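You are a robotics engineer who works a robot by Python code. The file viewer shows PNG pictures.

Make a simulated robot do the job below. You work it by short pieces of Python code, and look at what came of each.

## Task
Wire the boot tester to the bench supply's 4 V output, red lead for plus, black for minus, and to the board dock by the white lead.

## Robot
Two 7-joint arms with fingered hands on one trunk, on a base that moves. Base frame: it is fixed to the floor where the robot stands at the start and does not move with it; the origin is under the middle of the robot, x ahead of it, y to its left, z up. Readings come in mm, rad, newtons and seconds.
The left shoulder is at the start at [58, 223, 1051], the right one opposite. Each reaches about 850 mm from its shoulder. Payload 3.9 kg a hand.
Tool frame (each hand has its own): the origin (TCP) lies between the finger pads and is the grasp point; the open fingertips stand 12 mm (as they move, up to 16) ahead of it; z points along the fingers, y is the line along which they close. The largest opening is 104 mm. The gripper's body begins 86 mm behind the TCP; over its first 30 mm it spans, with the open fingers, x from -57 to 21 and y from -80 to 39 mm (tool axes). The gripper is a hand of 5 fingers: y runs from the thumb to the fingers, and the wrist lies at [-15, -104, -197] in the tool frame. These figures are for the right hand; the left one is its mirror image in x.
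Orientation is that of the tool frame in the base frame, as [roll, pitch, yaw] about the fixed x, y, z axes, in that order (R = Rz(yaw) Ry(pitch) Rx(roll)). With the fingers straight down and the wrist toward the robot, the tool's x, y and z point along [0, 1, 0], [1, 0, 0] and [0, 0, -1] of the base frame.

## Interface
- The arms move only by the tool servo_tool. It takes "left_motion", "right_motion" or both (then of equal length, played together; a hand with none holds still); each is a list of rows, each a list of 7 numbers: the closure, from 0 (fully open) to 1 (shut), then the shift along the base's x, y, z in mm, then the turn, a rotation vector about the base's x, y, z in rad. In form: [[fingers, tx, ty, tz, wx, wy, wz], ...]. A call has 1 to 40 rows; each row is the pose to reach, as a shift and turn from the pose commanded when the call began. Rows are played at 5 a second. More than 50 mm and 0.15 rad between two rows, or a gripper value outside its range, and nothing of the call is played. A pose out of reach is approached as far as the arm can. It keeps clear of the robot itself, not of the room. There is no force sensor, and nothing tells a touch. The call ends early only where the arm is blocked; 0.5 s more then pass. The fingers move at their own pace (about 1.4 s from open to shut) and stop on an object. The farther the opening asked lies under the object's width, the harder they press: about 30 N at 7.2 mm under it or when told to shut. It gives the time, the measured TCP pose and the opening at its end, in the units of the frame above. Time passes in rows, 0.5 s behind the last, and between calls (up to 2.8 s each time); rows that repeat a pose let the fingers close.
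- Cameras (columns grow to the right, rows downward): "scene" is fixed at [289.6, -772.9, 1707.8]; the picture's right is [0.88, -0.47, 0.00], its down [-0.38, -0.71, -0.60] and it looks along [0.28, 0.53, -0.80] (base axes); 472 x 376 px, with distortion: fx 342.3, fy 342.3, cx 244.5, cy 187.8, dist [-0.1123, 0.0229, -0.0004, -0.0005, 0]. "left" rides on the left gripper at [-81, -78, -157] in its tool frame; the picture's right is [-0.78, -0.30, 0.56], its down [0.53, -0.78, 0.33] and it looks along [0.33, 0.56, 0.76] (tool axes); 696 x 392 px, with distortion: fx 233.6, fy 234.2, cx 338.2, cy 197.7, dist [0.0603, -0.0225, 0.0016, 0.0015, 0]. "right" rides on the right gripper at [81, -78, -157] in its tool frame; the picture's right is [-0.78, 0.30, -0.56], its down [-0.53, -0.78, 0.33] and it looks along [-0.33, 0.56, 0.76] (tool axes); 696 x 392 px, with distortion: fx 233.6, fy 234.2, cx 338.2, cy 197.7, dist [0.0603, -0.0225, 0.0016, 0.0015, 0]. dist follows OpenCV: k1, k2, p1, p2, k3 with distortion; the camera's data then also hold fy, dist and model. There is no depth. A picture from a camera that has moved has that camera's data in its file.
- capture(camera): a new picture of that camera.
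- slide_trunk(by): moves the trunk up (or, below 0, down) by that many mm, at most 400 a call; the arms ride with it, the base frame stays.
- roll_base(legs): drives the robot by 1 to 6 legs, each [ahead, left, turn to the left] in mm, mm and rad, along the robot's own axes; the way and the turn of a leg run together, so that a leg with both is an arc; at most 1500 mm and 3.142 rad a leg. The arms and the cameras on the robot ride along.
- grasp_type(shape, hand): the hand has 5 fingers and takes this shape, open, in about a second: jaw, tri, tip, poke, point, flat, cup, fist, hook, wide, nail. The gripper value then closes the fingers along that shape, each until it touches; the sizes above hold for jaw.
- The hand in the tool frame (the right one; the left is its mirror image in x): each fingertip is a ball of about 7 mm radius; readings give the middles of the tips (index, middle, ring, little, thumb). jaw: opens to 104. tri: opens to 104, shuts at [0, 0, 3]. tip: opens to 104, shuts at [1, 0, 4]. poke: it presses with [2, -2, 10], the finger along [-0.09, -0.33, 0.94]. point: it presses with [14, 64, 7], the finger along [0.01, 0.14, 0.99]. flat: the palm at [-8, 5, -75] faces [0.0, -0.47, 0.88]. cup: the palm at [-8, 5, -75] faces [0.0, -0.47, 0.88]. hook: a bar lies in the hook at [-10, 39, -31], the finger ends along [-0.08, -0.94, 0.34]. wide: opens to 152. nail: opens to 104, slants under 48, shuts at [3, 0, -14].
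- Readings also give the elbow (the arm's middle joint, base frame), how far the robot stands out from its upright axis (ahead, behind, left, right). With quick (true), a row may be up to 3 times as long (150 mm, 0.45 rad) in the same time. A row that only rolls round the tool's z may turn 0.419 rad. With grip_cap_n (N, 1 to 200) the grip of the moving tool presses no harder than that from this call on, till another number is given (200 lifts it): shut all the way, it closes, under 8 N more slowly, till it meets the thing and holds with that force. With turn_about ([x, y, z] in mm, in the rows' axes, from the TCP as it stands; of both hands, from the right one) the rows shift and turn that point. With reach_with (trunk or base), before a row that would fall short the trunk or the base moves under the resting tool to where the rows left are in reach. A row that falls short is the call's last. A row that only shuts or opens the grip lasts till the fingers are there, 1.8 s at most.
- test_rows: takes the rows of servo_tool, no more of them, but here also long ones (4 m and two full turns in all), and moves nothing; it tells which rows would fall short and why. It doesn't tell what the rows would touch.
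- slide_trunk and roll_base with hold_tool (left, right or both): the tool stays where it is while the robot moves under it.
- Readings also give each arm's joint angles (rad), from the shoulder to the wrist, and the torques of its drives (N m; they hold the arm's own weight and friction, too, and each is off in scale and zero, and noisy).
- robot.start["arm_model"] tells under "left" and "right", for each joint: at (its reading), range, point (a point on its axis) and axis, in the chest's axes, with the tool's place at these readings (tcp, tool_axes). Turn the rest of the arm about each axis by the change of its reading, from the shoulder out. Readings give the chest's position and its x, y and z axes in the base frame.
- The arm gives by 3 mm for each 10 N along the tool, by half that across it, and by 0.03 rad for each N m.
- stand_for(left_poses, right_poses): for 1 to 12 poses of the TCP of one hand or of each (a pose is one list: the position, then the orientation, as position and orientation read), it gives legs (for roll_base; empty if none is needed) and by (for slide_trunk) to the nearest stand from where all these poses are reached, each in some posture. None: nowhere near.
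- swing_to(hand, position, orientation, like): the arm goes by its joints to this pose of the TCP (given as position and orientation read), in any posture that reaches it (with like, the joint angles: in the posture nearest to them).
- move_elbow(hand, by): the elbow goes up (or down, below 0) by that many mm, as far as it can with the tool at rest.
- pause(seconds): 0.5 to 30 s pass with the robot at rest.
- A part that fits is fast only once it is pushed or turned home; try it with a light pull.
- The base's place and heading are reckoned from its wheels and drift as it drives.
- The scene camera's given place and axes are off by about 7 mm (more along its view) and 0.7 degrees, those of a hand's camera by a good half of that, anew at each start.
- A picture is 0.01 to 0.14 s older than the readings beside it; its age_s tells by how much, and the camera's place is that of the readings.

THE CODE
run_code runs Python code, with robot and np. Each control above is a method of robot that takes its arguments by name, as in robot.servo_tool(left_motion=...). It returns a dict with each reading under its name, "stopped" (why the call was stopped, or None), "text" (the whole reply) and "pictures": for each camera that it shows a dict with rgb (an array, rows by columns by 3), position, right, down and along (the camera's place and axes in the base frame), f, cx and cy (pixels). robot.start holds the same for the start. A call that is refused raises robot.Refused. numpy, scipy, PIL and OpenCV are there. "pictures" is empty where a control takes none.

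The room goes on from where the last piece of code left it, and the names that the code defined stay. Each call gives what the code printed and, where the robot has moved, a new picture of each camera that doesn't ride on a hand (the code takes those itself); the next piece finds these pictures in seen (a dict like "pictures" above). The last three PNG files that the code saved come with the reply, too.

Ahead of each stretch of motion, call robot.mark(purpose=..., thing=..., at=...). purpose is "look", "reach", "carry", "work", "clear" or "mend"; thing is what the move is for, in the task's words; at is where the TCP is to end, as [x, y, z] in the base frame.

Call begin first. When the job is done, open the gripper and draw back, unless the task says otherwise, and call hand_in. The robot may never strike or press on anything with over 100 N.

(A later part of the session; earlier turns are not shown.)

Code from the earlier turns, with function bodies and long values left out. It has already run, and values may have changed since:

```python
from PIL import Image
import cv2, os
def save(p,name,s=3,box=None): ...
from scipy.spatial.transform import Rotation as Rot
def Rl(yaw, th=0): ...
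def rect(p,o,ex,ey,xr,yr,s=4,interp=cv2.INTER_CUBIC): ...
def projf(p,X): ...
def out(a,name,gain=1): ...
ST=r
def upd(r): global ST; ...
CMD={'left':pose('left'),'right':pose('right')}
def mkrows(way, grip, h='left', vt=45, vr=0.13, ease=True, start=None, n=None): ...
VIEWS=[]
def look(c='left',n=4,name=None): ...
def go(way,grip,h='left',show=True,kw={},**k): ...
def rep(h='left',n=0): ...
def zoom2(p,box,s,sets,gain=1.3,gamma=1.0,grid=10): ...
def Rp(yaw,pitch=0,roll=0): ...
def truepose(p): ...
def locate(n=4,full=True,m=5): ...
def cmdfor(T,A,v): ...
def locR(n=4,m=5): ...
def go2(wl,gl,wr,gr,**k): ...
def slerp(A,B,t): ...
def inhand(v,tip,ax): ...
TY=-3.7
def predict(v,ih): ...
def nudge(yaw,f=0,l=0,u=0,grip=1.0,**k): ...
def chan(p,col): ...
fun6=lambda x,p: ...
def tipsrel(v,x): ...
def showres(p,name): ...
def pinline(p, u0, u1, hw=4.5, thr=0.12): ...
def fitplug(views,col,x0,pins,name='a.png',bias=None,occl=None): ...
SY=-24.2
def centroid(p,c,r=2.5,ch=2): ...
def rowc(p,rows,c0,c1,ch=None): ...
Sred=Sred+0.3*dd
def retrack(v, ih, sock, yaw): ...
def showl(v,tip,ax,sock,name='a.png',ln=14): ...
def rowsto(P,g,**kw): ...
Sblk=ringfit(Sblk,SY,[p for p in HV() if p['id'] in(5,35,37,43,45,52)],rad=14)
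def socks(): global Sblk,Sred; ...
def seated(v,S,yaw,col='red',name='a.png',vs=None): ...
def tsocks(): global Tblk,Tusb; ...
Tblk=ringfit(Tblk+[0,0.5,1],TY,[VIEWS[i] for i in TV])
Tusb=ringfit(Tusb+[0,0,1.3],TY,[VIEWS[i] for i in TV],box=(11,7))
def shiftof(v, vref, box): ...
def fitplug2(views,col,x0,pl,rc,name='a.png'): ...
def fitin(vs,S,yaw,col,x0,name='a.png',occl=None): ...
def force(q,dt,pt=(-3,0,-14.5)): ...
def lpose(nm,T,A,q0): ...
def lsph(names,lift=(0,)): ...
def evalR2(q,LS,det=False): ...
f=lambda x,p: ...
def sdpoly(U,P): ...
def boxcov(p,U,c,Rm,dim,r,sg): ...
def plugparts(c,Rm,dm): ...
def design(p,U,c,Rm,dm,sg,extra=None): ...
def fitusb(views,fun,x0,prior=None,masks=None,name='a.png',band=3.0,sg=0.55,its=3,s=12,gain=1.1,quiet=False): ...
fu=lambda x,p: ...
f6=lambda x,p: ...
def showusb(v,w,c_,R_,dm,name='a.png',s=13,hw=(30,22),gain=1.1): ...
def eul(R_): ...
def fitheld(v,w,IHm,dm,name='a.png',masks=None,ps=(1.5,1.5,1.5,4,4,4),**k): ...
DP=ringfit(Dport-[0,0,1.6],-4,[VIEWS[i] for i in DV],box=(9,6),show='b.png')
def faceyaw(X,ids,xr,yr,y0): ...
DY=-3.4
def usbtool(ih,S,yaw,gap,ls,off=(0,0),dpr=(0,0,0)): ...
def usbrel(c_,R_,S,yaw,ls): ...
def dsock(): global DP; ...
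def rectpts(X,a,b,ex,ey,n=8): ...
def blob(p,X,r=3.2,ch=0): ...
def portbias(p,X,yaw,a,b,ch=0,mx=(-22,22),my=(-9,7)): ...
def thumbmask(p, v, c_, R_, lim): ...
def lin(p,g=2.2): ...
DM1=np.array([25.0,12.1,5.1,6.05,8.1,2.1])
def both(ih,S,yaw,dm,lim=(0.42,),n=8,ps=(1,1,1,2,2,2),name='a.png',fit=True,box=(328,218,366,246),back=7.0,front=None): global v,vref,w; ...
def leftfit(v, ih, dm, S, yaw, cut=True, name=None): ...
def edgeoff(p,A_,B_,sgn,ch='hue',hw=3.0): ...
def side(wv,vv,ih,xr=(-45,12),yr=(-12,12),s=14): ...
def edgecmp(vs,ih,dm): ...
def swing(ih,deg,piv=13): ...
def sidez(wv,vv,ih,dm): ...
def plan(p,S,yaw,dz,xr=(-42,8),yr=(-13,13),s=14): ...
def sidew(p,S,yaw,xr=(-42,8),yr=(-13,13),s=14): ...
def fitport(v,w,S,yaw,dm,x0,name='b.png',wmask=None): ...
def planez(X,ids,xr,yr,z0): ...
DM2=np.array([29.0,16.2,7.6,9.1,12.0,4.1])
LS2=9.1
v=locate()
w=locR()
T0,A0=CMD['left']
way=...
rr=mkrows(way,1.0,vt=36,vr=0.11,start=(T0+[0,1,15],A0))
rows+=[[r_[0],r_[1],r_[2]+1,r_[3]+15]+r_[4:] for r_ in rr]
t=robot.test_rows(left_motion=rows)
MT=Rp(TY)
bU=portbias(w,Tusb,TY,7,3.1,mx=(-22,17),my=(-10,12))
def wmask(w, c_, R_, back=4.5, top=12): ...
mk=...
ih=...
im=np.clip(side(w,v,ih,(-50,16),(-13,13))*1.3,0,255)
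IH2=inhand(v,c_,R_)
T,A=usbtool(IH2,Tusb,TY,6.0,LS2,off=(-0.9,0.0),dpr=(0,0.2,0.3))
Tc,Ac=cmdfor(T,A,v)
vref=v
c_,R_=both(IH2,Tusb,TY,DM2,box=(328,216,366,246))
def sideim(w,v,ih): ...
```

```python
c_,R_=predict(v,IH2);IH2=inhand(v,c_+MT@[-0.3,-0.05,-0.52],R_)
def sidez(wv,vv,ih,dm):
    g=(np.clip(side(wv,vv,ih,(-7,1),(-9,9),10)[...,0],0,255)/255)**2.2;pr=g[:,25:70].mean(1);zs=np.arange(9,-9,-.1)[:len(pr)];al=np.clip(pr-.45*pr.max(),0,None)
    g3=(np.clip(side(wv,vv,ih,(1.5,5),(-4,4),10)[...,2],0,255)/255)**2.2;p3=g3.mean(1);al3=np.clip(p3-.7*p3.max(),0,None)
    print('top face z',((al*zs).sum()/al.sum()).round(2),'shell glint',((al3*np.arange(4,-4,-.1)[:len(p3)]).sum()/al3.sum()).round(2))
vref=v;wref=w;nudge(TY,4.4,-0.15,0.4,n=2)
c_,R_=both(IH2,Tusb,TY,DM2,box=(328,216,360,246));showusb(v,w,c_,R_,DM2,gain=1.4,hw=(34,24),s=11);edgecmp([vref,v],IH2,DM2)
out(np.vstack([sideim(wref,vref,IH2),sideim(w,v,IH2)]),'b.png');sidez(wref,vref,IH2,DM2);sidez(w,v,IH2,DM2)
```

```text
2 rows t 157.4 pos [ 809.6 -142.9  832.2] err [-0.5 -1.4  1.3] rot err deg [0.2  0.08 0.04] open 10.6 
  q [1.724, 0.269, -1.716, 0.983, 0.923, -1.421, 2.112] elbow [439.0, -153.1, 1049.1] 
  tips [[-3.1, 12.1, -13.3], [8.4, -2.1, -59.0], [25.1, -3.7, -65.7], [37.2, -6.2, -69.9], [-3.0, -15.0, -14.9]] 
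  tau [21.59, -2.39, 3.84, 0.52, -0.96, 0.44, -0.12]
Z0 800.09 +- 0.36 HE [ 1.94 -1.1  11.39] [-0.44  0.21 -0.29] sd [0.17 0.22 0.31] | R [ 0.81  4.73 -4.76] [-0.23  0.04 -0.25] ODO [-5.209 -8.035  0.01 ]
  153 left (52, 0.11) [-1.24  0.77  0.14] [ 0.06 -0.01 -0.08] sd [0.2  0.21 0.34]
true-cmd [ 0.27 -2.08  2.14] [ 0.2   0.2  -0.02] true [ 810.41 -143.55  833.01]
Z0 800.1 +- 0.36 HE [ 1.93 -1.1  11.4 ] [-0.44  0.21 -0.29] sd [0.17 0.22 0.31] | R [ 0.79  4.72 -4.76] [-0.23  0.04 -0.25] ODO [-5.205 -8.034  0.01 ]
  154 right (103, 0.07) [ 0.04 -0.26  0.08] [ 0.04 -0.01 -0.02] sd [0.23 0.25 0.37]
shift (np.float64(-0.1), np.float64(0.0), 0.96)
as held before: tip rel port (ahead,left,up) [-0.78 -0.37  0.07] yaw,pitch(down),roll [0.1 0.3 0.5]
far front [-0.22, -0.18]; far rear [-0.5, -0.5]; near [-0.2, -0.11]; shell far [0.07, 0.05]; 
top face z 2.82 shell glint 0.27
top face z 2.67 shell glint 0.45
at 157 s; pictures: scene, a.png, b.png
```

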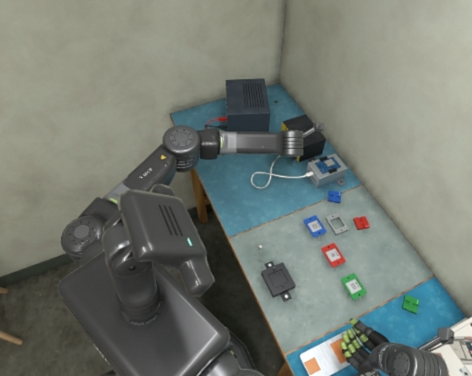

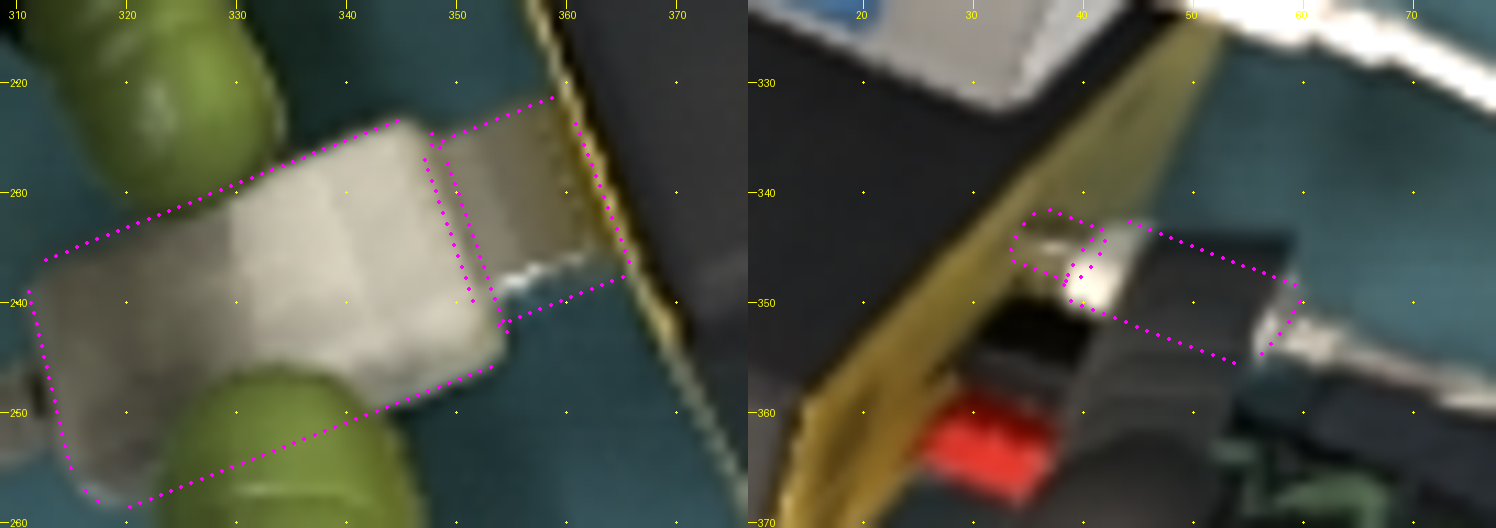

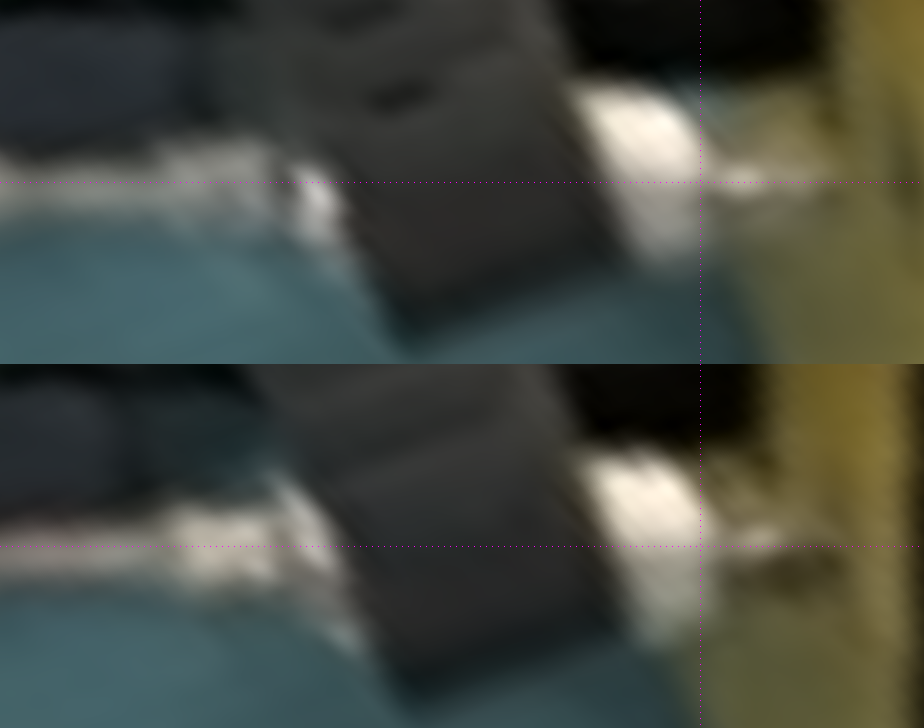

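```python
t0=np.mean([[21.77,-1.97,4.46,1.13,-1.02,0.16,-0.03],[20.75,-2.99,3.87,0.2,-1.04,0.41,-0.08],[21.59,-2.39,3.84,0.52,-0.96,0.44,-0.12]],0)
vref=v;wref=w;nudge(TY,4.2,0.1,0.0,n=2)
def chk():
    global c_,R_
    c_,R_=both(IH2,Tusb,TY,DM2,box=(322,216,352,246));print(force(ST['left_joint angles'],np.array(ST['left_joint torques'])-t0)[0])
    out(np.vstack([np.hstack([plan(a_,Tusb,TY,3.8,xr=(-50,6),yr=(-15,15),s=13),sidew(b_,Tusb,TY,xr=(-50,6),yr=(-15,15),s=13)]) for a_,b_ in ((vref,wref),(v,w))]),'a.png')
chk()
```

```text
2 rows t 158.3 pos [ 812.2 -141.8  831.7] err [-2.1 -0.2  0.8] rot err deg [0.2  0.08 0.04] open 10.5 
  q [1.721, 0.253, -1.714, 0.951, 0.923, -1.412, 2.098] elbow [441.5, -161.6, 1051.5] 
  tips [[-3.1, 12.1, -13.3], [8.4, -2.1, -59.0], [25.1, -3.7, -65.7], [37.2, -6.2, -69.9], [-1.7, -15.6, -15.0]] 
  tau [21.93, -3.39, 4.07, 0.17, -1.14, 0.99, 0.04]
Z0 800.1 +- 0.36 HE [ 1.92 -1.09 11.39] [-0.44  0.21 -0.29] sd [0.16 0.22 0.31] | R [ 0.78  4.73 -4.75] [-0.23  0.04 -0.25] ODO [-5.21  -8.051  0.01 ]
  155 left (54, 0.15) [ 0.83 -0.23  0.38] [0.06 0.   0.03] sd [0.2  0.21 0.34]
true-cmd [-0.68 -1.32  1.84] [0.24 0.19 0.03] true [ 813.66 -142.97  832.71]
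Z0 800.1 +- 0.36 HE [ 1.92 -1.09 11.39] [-0.44  0.21 -0.29] sd [0.16 0.22 0.31] | R [ 0.78  4.73 -4.74] [-0.23  0.04 -0.25] ODO [-5.209 -8.038  0.01 ]
  156 right (102, 0.07) [-0.06 -0.25  0.12] [ 0.04 -0.02 -0.01] sd [0.23 0.25 0.37]
shift (np.float64(0.0), np.float64(0.5), 0.97)
as held before: tip rel port (ahead,left,up) [ 2.44  0.42 -0.22] yaw,pitch(down),roll [0.1 0.3 0.5]
[ 4.8  0.6 -0.8]
at 158 s; pictures: scene, a.png
```

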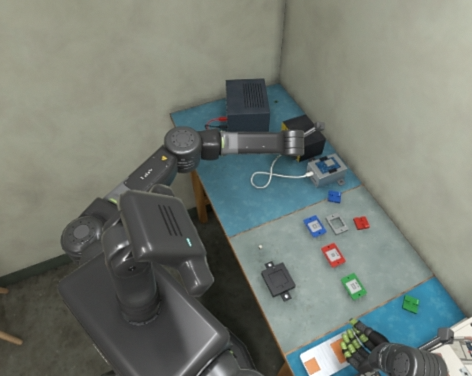

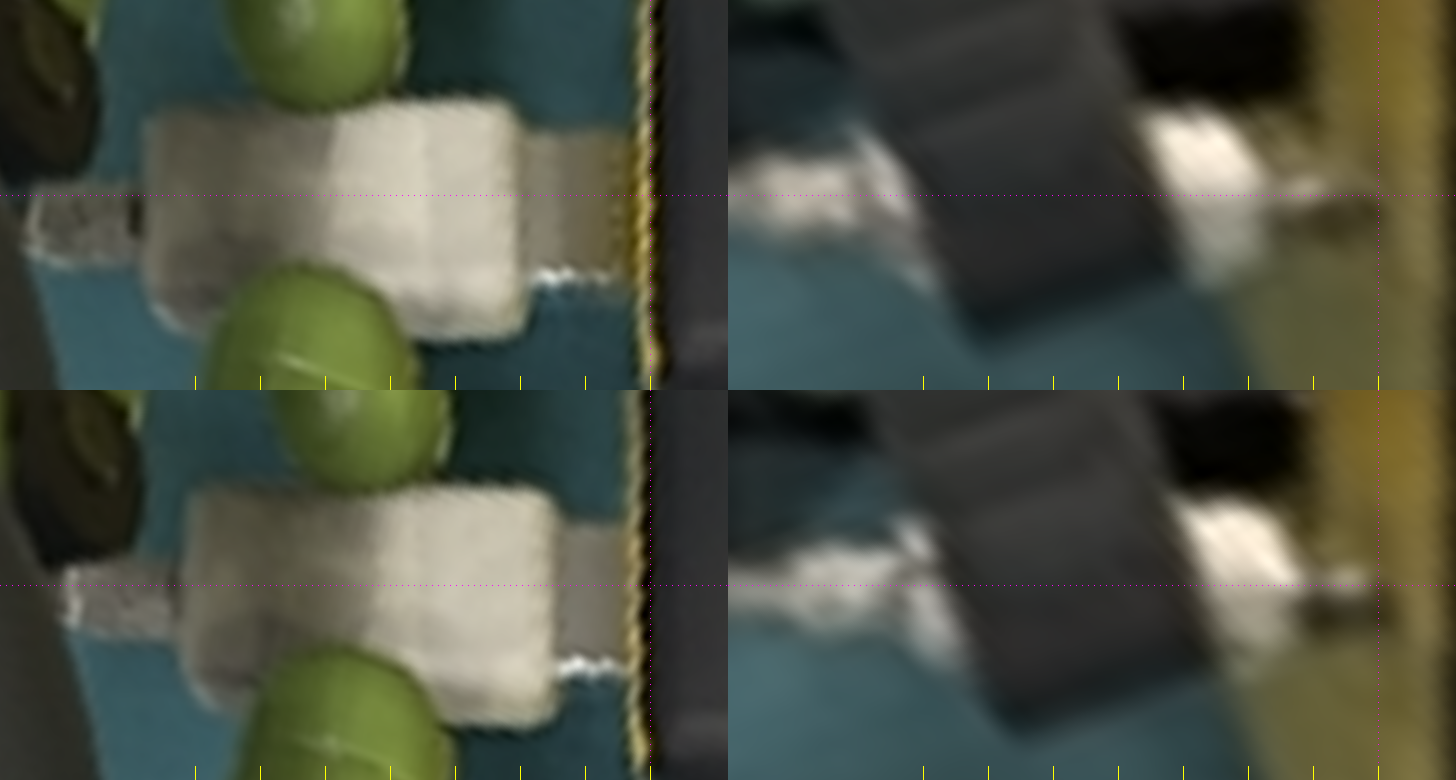

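```python
vref=v;wref=w;T0=CMD['left'][0]
rowsto([T0+MT@[2.2,-1.1,0],T0+MT@[4.6,-1.9,-0.1],T0+MT@[7.0,-2.2,-0.2]],[1,1,1])
chk()
```

```text
3 rows t 159.2 pos [ 816.6 -142.2  832.2] err [-4.6  2.1  1.5] rot err deg [0.26 0.19 0.29] open 10.6 
  q [1.717, 0.23, -1.71, 0.909, 0.923, -1.407, 2.084] elbow [442.9, -164.7, 1049.6] 
  tips [[-3.1, 12.1, -13.3], [8.4, -2.1, -59.0], [25.1, -3.7, -65.7], [37.6, -5.9, -71.0], [-1.5, -15.4, -15.2]] 
  tau [23.58, -6.83, 5.24, 1.5, -1.23, 2.59, 0.16]
Z0 800.12 +- 0.35 HE [ 1.92 -1.11 11.39] [-0.44  0.21 -0.29] sd [0.16 0.22 0.31] | R [ 0.78  4.73 -4.77] [-0.23  0.04 -0.25] ODO [-5.201 -8.032  0.01 ]
  157 left (48, 0.13) [-0.19  0.7  -0.62] [ 0.02 -0.02  0.02] sd [0.21 0.21 0.34]
true-cmd [-3.95  1.27  2.11] [0.27 0.23 0.29] true [ 817.24 -143.03  832.78]
Z0 800.13 +- 0.35 HE [ 1.92 -1.12 11.39] [-0.44  0.21 -0.29] sd [0.16 0.22 0.31] | R [ 0.77  4.7  -4.74] [-0.23  0.04 -0.25] ODO [-5.209 -8.04   0.01 ]
  158 right (85, 0.09) [-0.2  -0.77 -1.36] [-0.05 -0.03 -0.07] sd [0.23 0.27 0.37]
shift (np.float64(0.0), np.float64(0.2), 0.76)
as held before: tip rel port (ahead,left,up) [ 6.    0.75 -0.18] yaw,pitch(down),roll [0.4 0.3 0.5]
[11.6 -2.2 -0.1]
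at 159 s; pictures: scene, a.png
```

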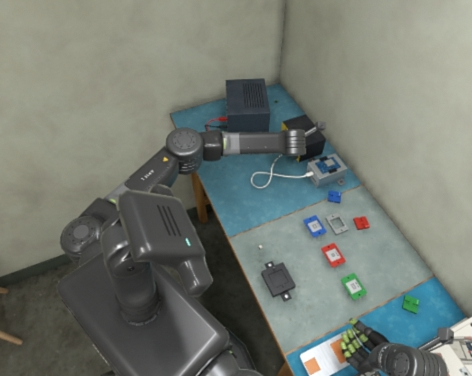

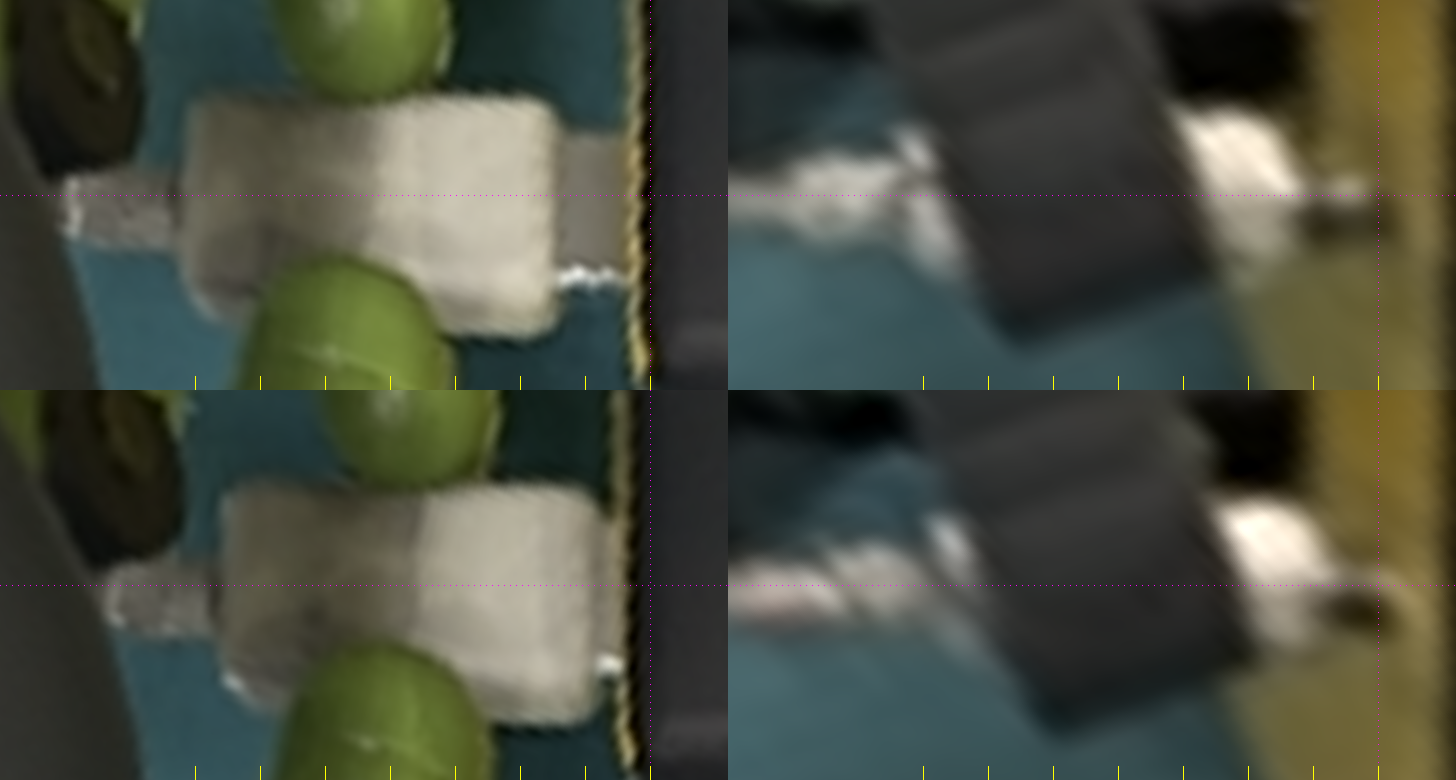

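```python
vref=v;wref=w;T0=CMD['left'][0]
rowsto([T0+MT@[2.5,-1.0,0],T0+MT@[5.0,-1.5,-0.1],T0+MT@[7.5,-1.9,-0.2]],[1,1,1])
chk()
```

```text
3 rows t 160.3 pos [ 821.1 -143.   832.8] err [-7.4  3.7  2.3] rot err deg [0.26 0.19 0.46] open 10.5 
  q [1.712, 0.201, -1.705, 0.852, 0.925, -1.396, 2.063] elbow [448.0, -174.7, 1048.6] 
  tips [[-2.9, 13.4, -12.9], [8.4, -2.1, -59.0], [25.1, -3.7, -65.7], [37.6, -5.9, -71.0], [-0.8, -15.5, -15.6]] 
  tau [24.68, -7.37, 5.54, 2.23, -1.44, 3.66, 0.29]
Z0 800.14 +- 0.35 HE [ 1.91 -1.13 11.37] [-0.44  0.21 -0.29] sd [0.16 0.22 0.31] | R [ 0.78  4.7  -4.74] [-0.23  0.04 -0.25] ODO [-5.207 -8.051  0.01 ]
  159 left (49, 0.13) [0.13 0.36 1.15] [0.03 0.06 0.01] sd [0.2  0.21 0.34]
true-cmd [-5.55  2.41  3.08] [0.26 0.24 0.47] true [ 822.99 -144.26  833.55]
Z0 800.17 +- 0.35 HE [ 1.91 -1.14 11.35] [-0.44  0.21 -0.29] sd [0.16 0.22 0.31] | R [ 0.75  4.7  -4.76] [-0.23  0.04 -0.25] ODO [-5.201 -8.064  0.01 ]
  160 right (104, 0.08) [ 1.19  0.12 -0.37] [ 0.04  0.06 -0.04] sd [0.23 0.25 0.37]
shift (np.float64(-5.0), np.float64(2.4), 0.21)
as held before: tip rel port (ahead,left,up) [11.84 -0.08  0.59] yaw,pitch(down),roll [0.5 0.3 0.5]
[15.5 -2.1  0.3]
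at 160 s; pictures: scene, a.png
```

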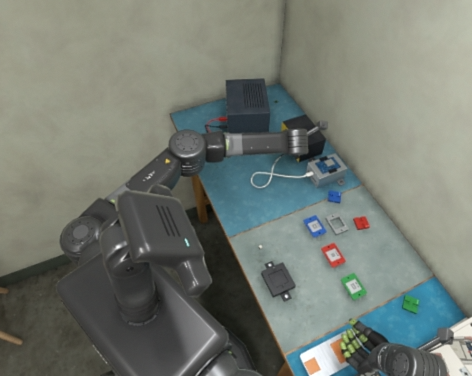

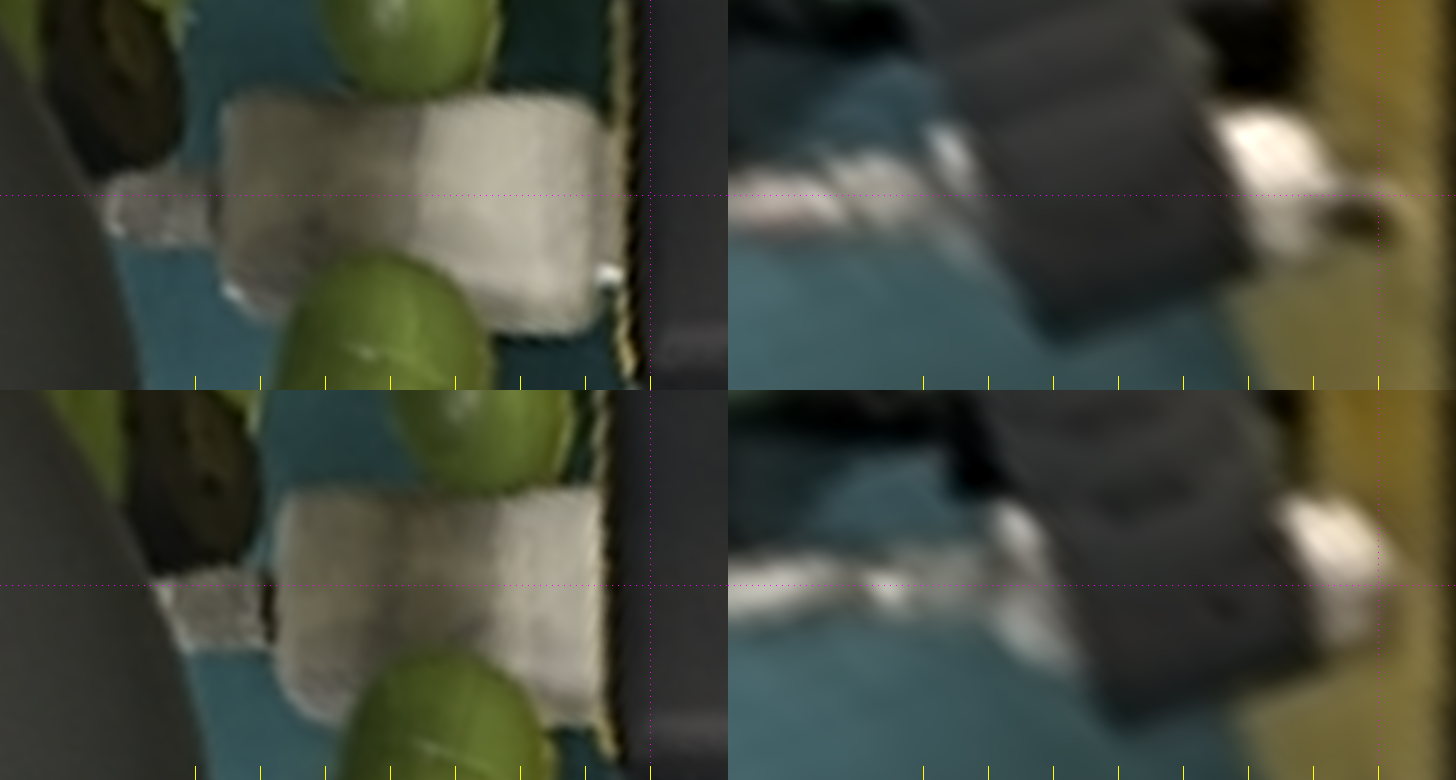

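```python
Tt,At=truepose(v);E=Tt-np.array([0.2,-1.4,2.2])-1.0*MT[:,0]
P2=E+MT@[-48,-40,62]
robot.mark(purpose='clear',thing='white lead',at=[float(t_) for t_ in P2])
rowsto([E,E+MT@[0,-0.5,0],E+MT@[-2,-1,10],E+MT@[-10,-6,28],E+MT@[-30,-24,50],P2],[1,.79,.78,.75,.7,.65])
v=locate();w=locR();tsocks();dsock();save(v,'a.png',2)
out(np.vstack([np.hstack([plan(v,Tusb,TY,3.8,xr=(-50,6),yr=(-15,15),s=13),sidew(w,Tusb,TY,xr=(-50,6),yr=(-15,15),s=13)]),np.hstack([plan(v,DP,DY,2.5,xr=(-50,6),yr=(-15,15),s=13),sidew(w,DP,DY,xr=(-50,6),yr=(-15,15),s=13)])]),'b.png')
Tred=Tblk+MT@[0,42,0]
seated(v,Tblk,TY,'black','_k.png');seated(v,Tred,TY,'red','_r.png');Image.fromarray(np.hstack([np.array(Image.open(f_)) for f_ in ('_k.png','_r.png')])).save('c.png');os.remove('_k.png');os.remove('_r.png')
```

```text
6 rows t 162.9 pos [ 770.9 -179.5  894.2] err [-0.4  0.1  0.9] rot err deg [ 0.25 -0.04  0.06] open 36.8 
  q [1.833, 0.351, -1.67, 1.271, 0.967, -1.623, 2.206] elbow [419.7, -132.9, 1087.6] 
  tips [[-0.9, 25.8, -13.9], [8.7, -2.9, -46.6], [25.1, -6.6, -54.9], [37.4, -7.6, -61.6], [-1.7, -25.7, -14.6]] 
  tau [20.46, -2.78, 5.31, 0.5, -0.9, 0.27, -0.16]
Z0 800.18 +- 0.35 HE [ 1.9  -1.15 11.34] [-0.44  0.21 -0.29] sd [0.16 0.22 0.31] | R [ 0.75  4.7  -4.76] [-0.23  0.04 -0.25] ODO [-5.199 -8.073  0.01 ]
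  161 left (63, 0.11) [-0.42  0.47  0.49] [-0.01  0.08 -0.06] sd [0.2  0.21 0.33]
true-cmd [1.07 0.7  2.49] [0.29 0.01 0.02] true [ 772.38 -178.9   895.83]
Z0 800.21 +- 0.35 HE [ 1.88 -1.16 11.34] [-0.44  0.21 -0.29] sd [0.16 0.22 0.31] | R [ 0.7   4.67 -4.77] [-0.24  0.03 -0.25] ODO [-5.195 -8.099  0.01 ]
  162 right (105, 0.06) [ 1.48 -1.54 -0.15] [ 0.12  0.03 -0.01] sd [0.22 0.24 0.37]
n [27] med 0.11 sd [0.29 0.11 0.07 1.53]
gap,left,up,roll [-0.21  0.14  0.01 26.9 ]
n [39] med 0.1 sd [0.25 0.11 0.08 1.11]
gap,left,up,roll [-0.4   0.38  0.01 34.  ]
at 163 s; pictures: scene, a.png, b.png, c.png
```

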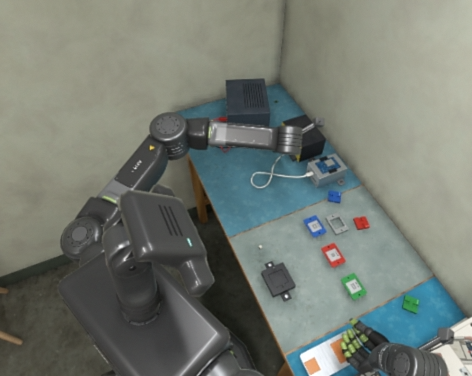

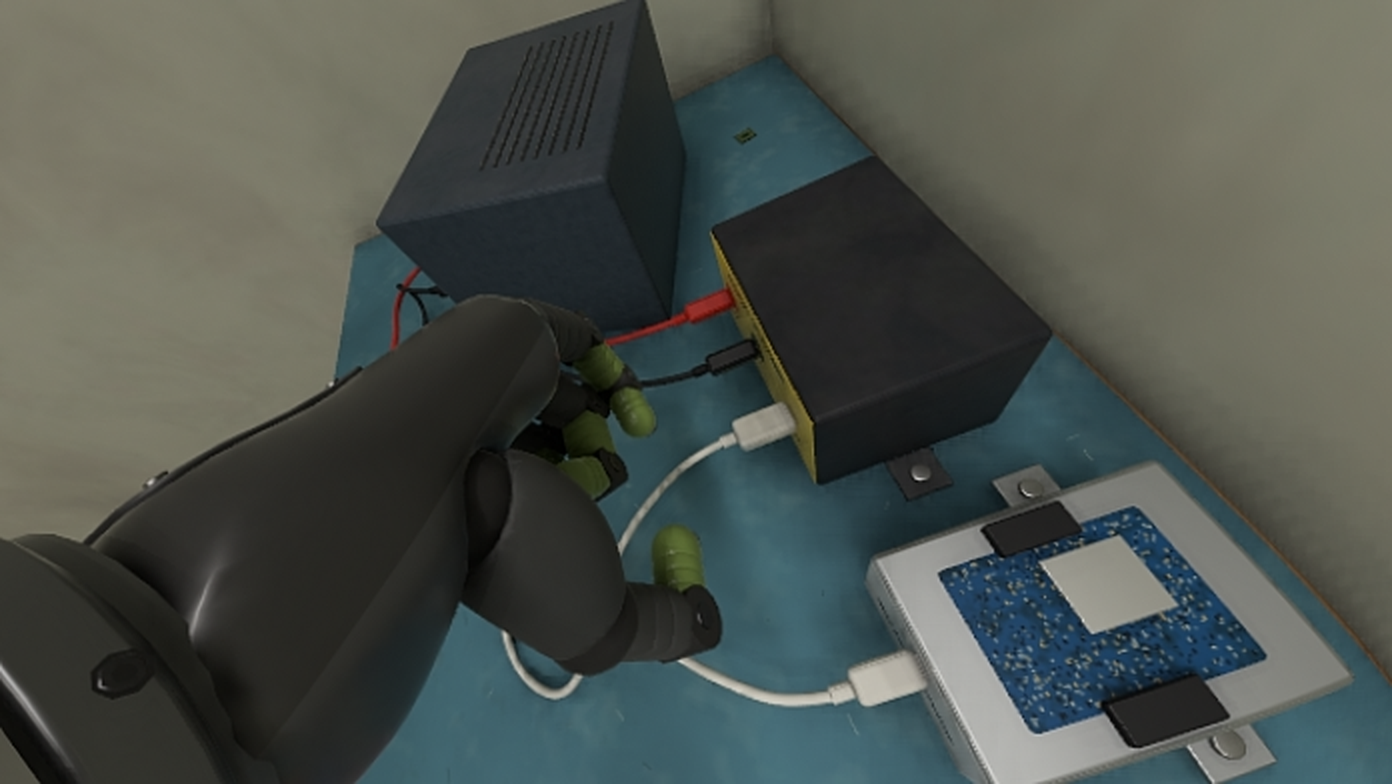

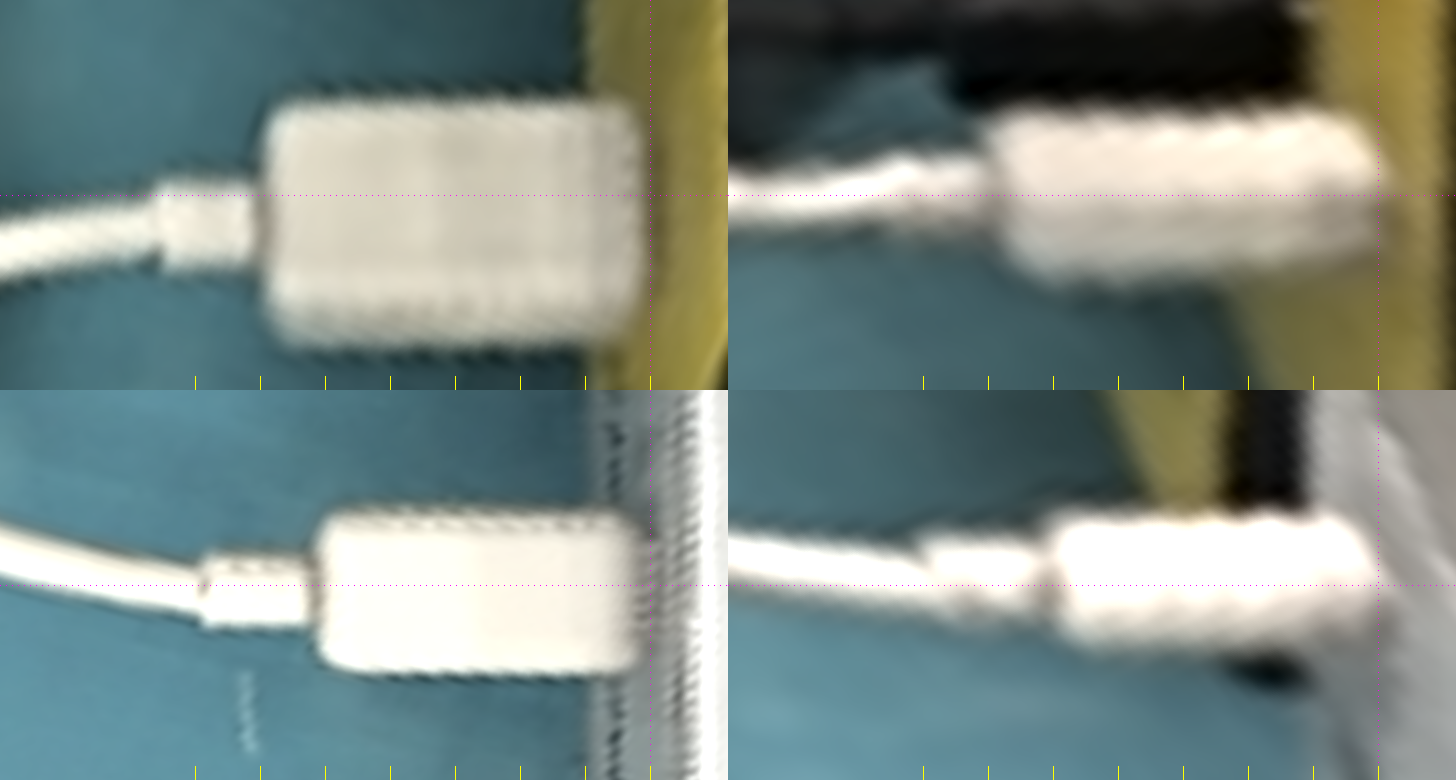

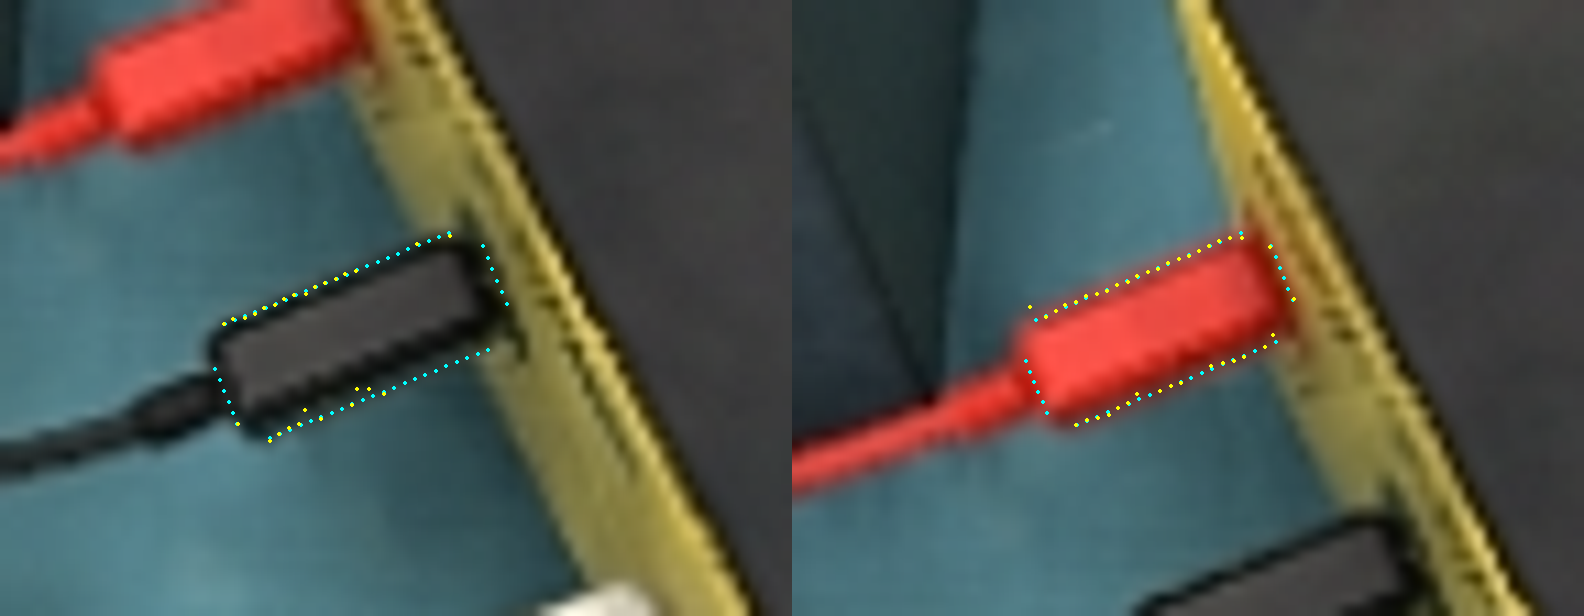

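```python
def prof(p,S,yaw,dz,L):
    M_=Rp(yaw);g=rect(p,S+[0,0,dz],M_[:,0],M_[:,1],(-L-4,4),(3.6,5.0),10);g=((np.clip(g,0,255)/255)**2.2)[...,0].mean(0);x=np.arange(len(g))/10-L-4
    lo_,hi_=g[:10].mean(),g[65:85].mean();rear=x[70]-np.clip((g[10:70]-lo_)/(hi_-lo_),0,1).sum()/10
    hi_,lo_=g[-85:-65].mean(),g[-30:-18].min();front=x[-70]+np.clip((g[-70:-25]-lo_)/(hi_-lo_),0,1).sum()/10
    return round(rear,2),round(front,2),'cam ahead',round(float(M_[:,0]@(p['position']-S)),1)
print('W2',[prof(VIEWS[i],Tusb,TY,2.4,29) for i in (159,161)]);print('W1',[prof(VIEWS[i],DP,DY,1.2,25) for i in (136,138,161)])
for S,yw,dm in ((Tusb,TY,DM2),(DP,DY,DM1)):
    M_=Rp(yw)
    z=fitusb([lin(v),lin(w)],lambda x,p:(S+M_@[-x[0],x[1],x[2]],M_@Rp(x[3],x[4],0),np.r_[x[5],dm[1],dm[2],0.3,dm[4],dm[5]]),[0.3,0,0,0,0,dm[0]],prior=lambda x:np.r_[x[1]/.3,x[2]/.3,x[3]/3,x[4]/3],name=None,band=2.0)
Image.fromarray(np.hstack([np.array(zoom2(v,b_,16,[],gain=1.1,grid=0)) for b_ in ((360,192,408,232),(420,318,468,358))])).save('a.png')
```

```text
W2 [(np.float64(-29.73), np.float64(-3.0), 'cam ahead', 18.1), (np.float64(-29.15), np.float64(-0.82), 'cam ahead', -31.4)]
W1 [(np.float64(-25.18), np.float64(-1.53), 'cam ahead', 12.4), (np.float64(-24.34), np.float64(-1.77), 'cam ahead', -2.5), (np.float64(-24.96), np.float64(-1.95), 'cam ahead', -31.9)]
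x [ 1.02 -0.33  0.    0.01 -0.94 28.05] 
 sd [0.18 0.17 0.18 0.44 0.49 0.25] sc [np.float64(15.9), np.float64(25.1)]
x [ 1.74 -0.66 -0.28 -0.28 -0.21 23.39] 
 sd [0.1  0.07 0.13 0.22 0.03 0.16] sc [np.float64(19.4), np.float64(39.2)]
at 163 s; pictures: a.png
```

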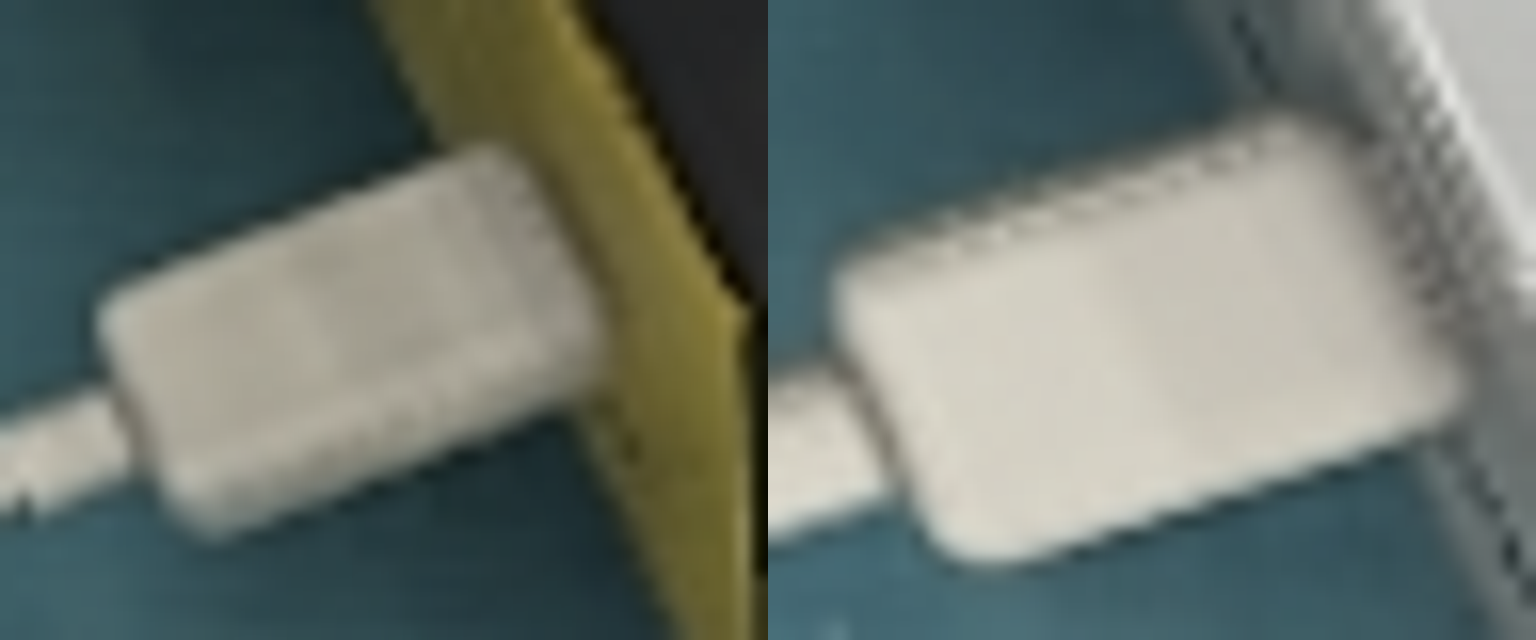

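```python
TL=np.array([585,-160,965.]);AL=Rl(-28,20);TR=CMD['right'][0]+[-15,-15,70]
robot.mark(purpose='clear',thing='white lead',at=[float(t_) for t_ in TL])
go2([(TL,AL)],[.65,.15],[(TR,CMD['right'][1])],[.88,.15],vt=36)
v=locate();w=look('right');s2=look('scene');save(v,'a.png',2)
s0=robot.start['pictures']['scene']
Image.fromarray(np.hstack([np.array(Image.fromarray(np.asarray(p['rgb']).astype(np.uint8)).crop((160,60,472,376)).resize((936,948),Image.LANCZOS)) for p in (s0,s2)])).save('b.png')
seated(v,Sblk,SY,'black','_k.png');seated(v,Sred,SY,'red','_r.png');Image.fromarray(np.hstack([np.array(Image.open(f_)) for f_ in ('_k.png','_r.png')])).save('c.png');os.remove('_k.png');os.remove('_r.png')
```

```text
6 rows t 165.2 pos [ 584.  -160.3  965.2] err [-1.  -0.3  0.2] rot err deg [ 0.4  -0.01  0.02] open 87.9 
  q [2.014, 1.014, -1.578, 2.147, 1.101, -1.583, 1.953] elbow [239.5, -13.5, 1106.7] 
  tips [[0.6, 51.1, 4.4], [8.7, -2.9, -46.6], [25.1, -6.6, -54.9], [37.4, -7.6, -61.6], [0.5, -52.2, 3.6]] 
  tau [12.44, -4.66, 4.61, -0.16, -0.9, 0.65, -0.13]
6 rows t 165.2 pos [ 601.6 -735.   973.4] err [-2.5  0.2  2. ] rot err deg [-0.12  0.1   0.27] open 89.5 
  q [1.285, 1.808, -0.808, 2.227, -1.002, 1.417, -0.737] elbow [366.9, -1066.2, 1096.0] 
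  tips [[5.8, 50.8, 4.2], [-11.2, 50.4, 3.6], [-26.9, 52.0, 1.1], [-42.2, 49.9, -15.3], [0.2, -51.9, 2.7]] 
  tau [2.99, 4.71, 5.67, -0.81, 0.34, -0.4, 0.13]
Z0 800.22 +- 0.35 HE [ 1.85 -1.17 11.34] [-0.44  0.21 -0.28] sd [0.16 0.22 0.31] | R [ 0.7   4.67 -4.76] [-0.24  0.03 -0.25] ODO [-5.202 -8.123  0.01 ]
  163 left (118, 0.1) [ 0.03  0.33 -0.54] [-0.04  0.   -0.07] sd [0.19 0.24 0.33]
true-cmd [ 0.42 -1.01  0.3 ] [ 0.39  0.02 -0.03] true [ 585.42 -161.01  965.3 ]
n [24] med 0.14 sd [0.32 0.24 0.08 2.48]
gap,left,up,roll [ -0.03   0.87   0.01 -37.6 ]
n [21] med 0.11 sd [0.47 0.23 0.08 2.63]
gap,left,up,roll [ -0.54  -0.61  -0.01 -24.49]
at 165 s; pictures: scene, a.png, b.png, c.png
```

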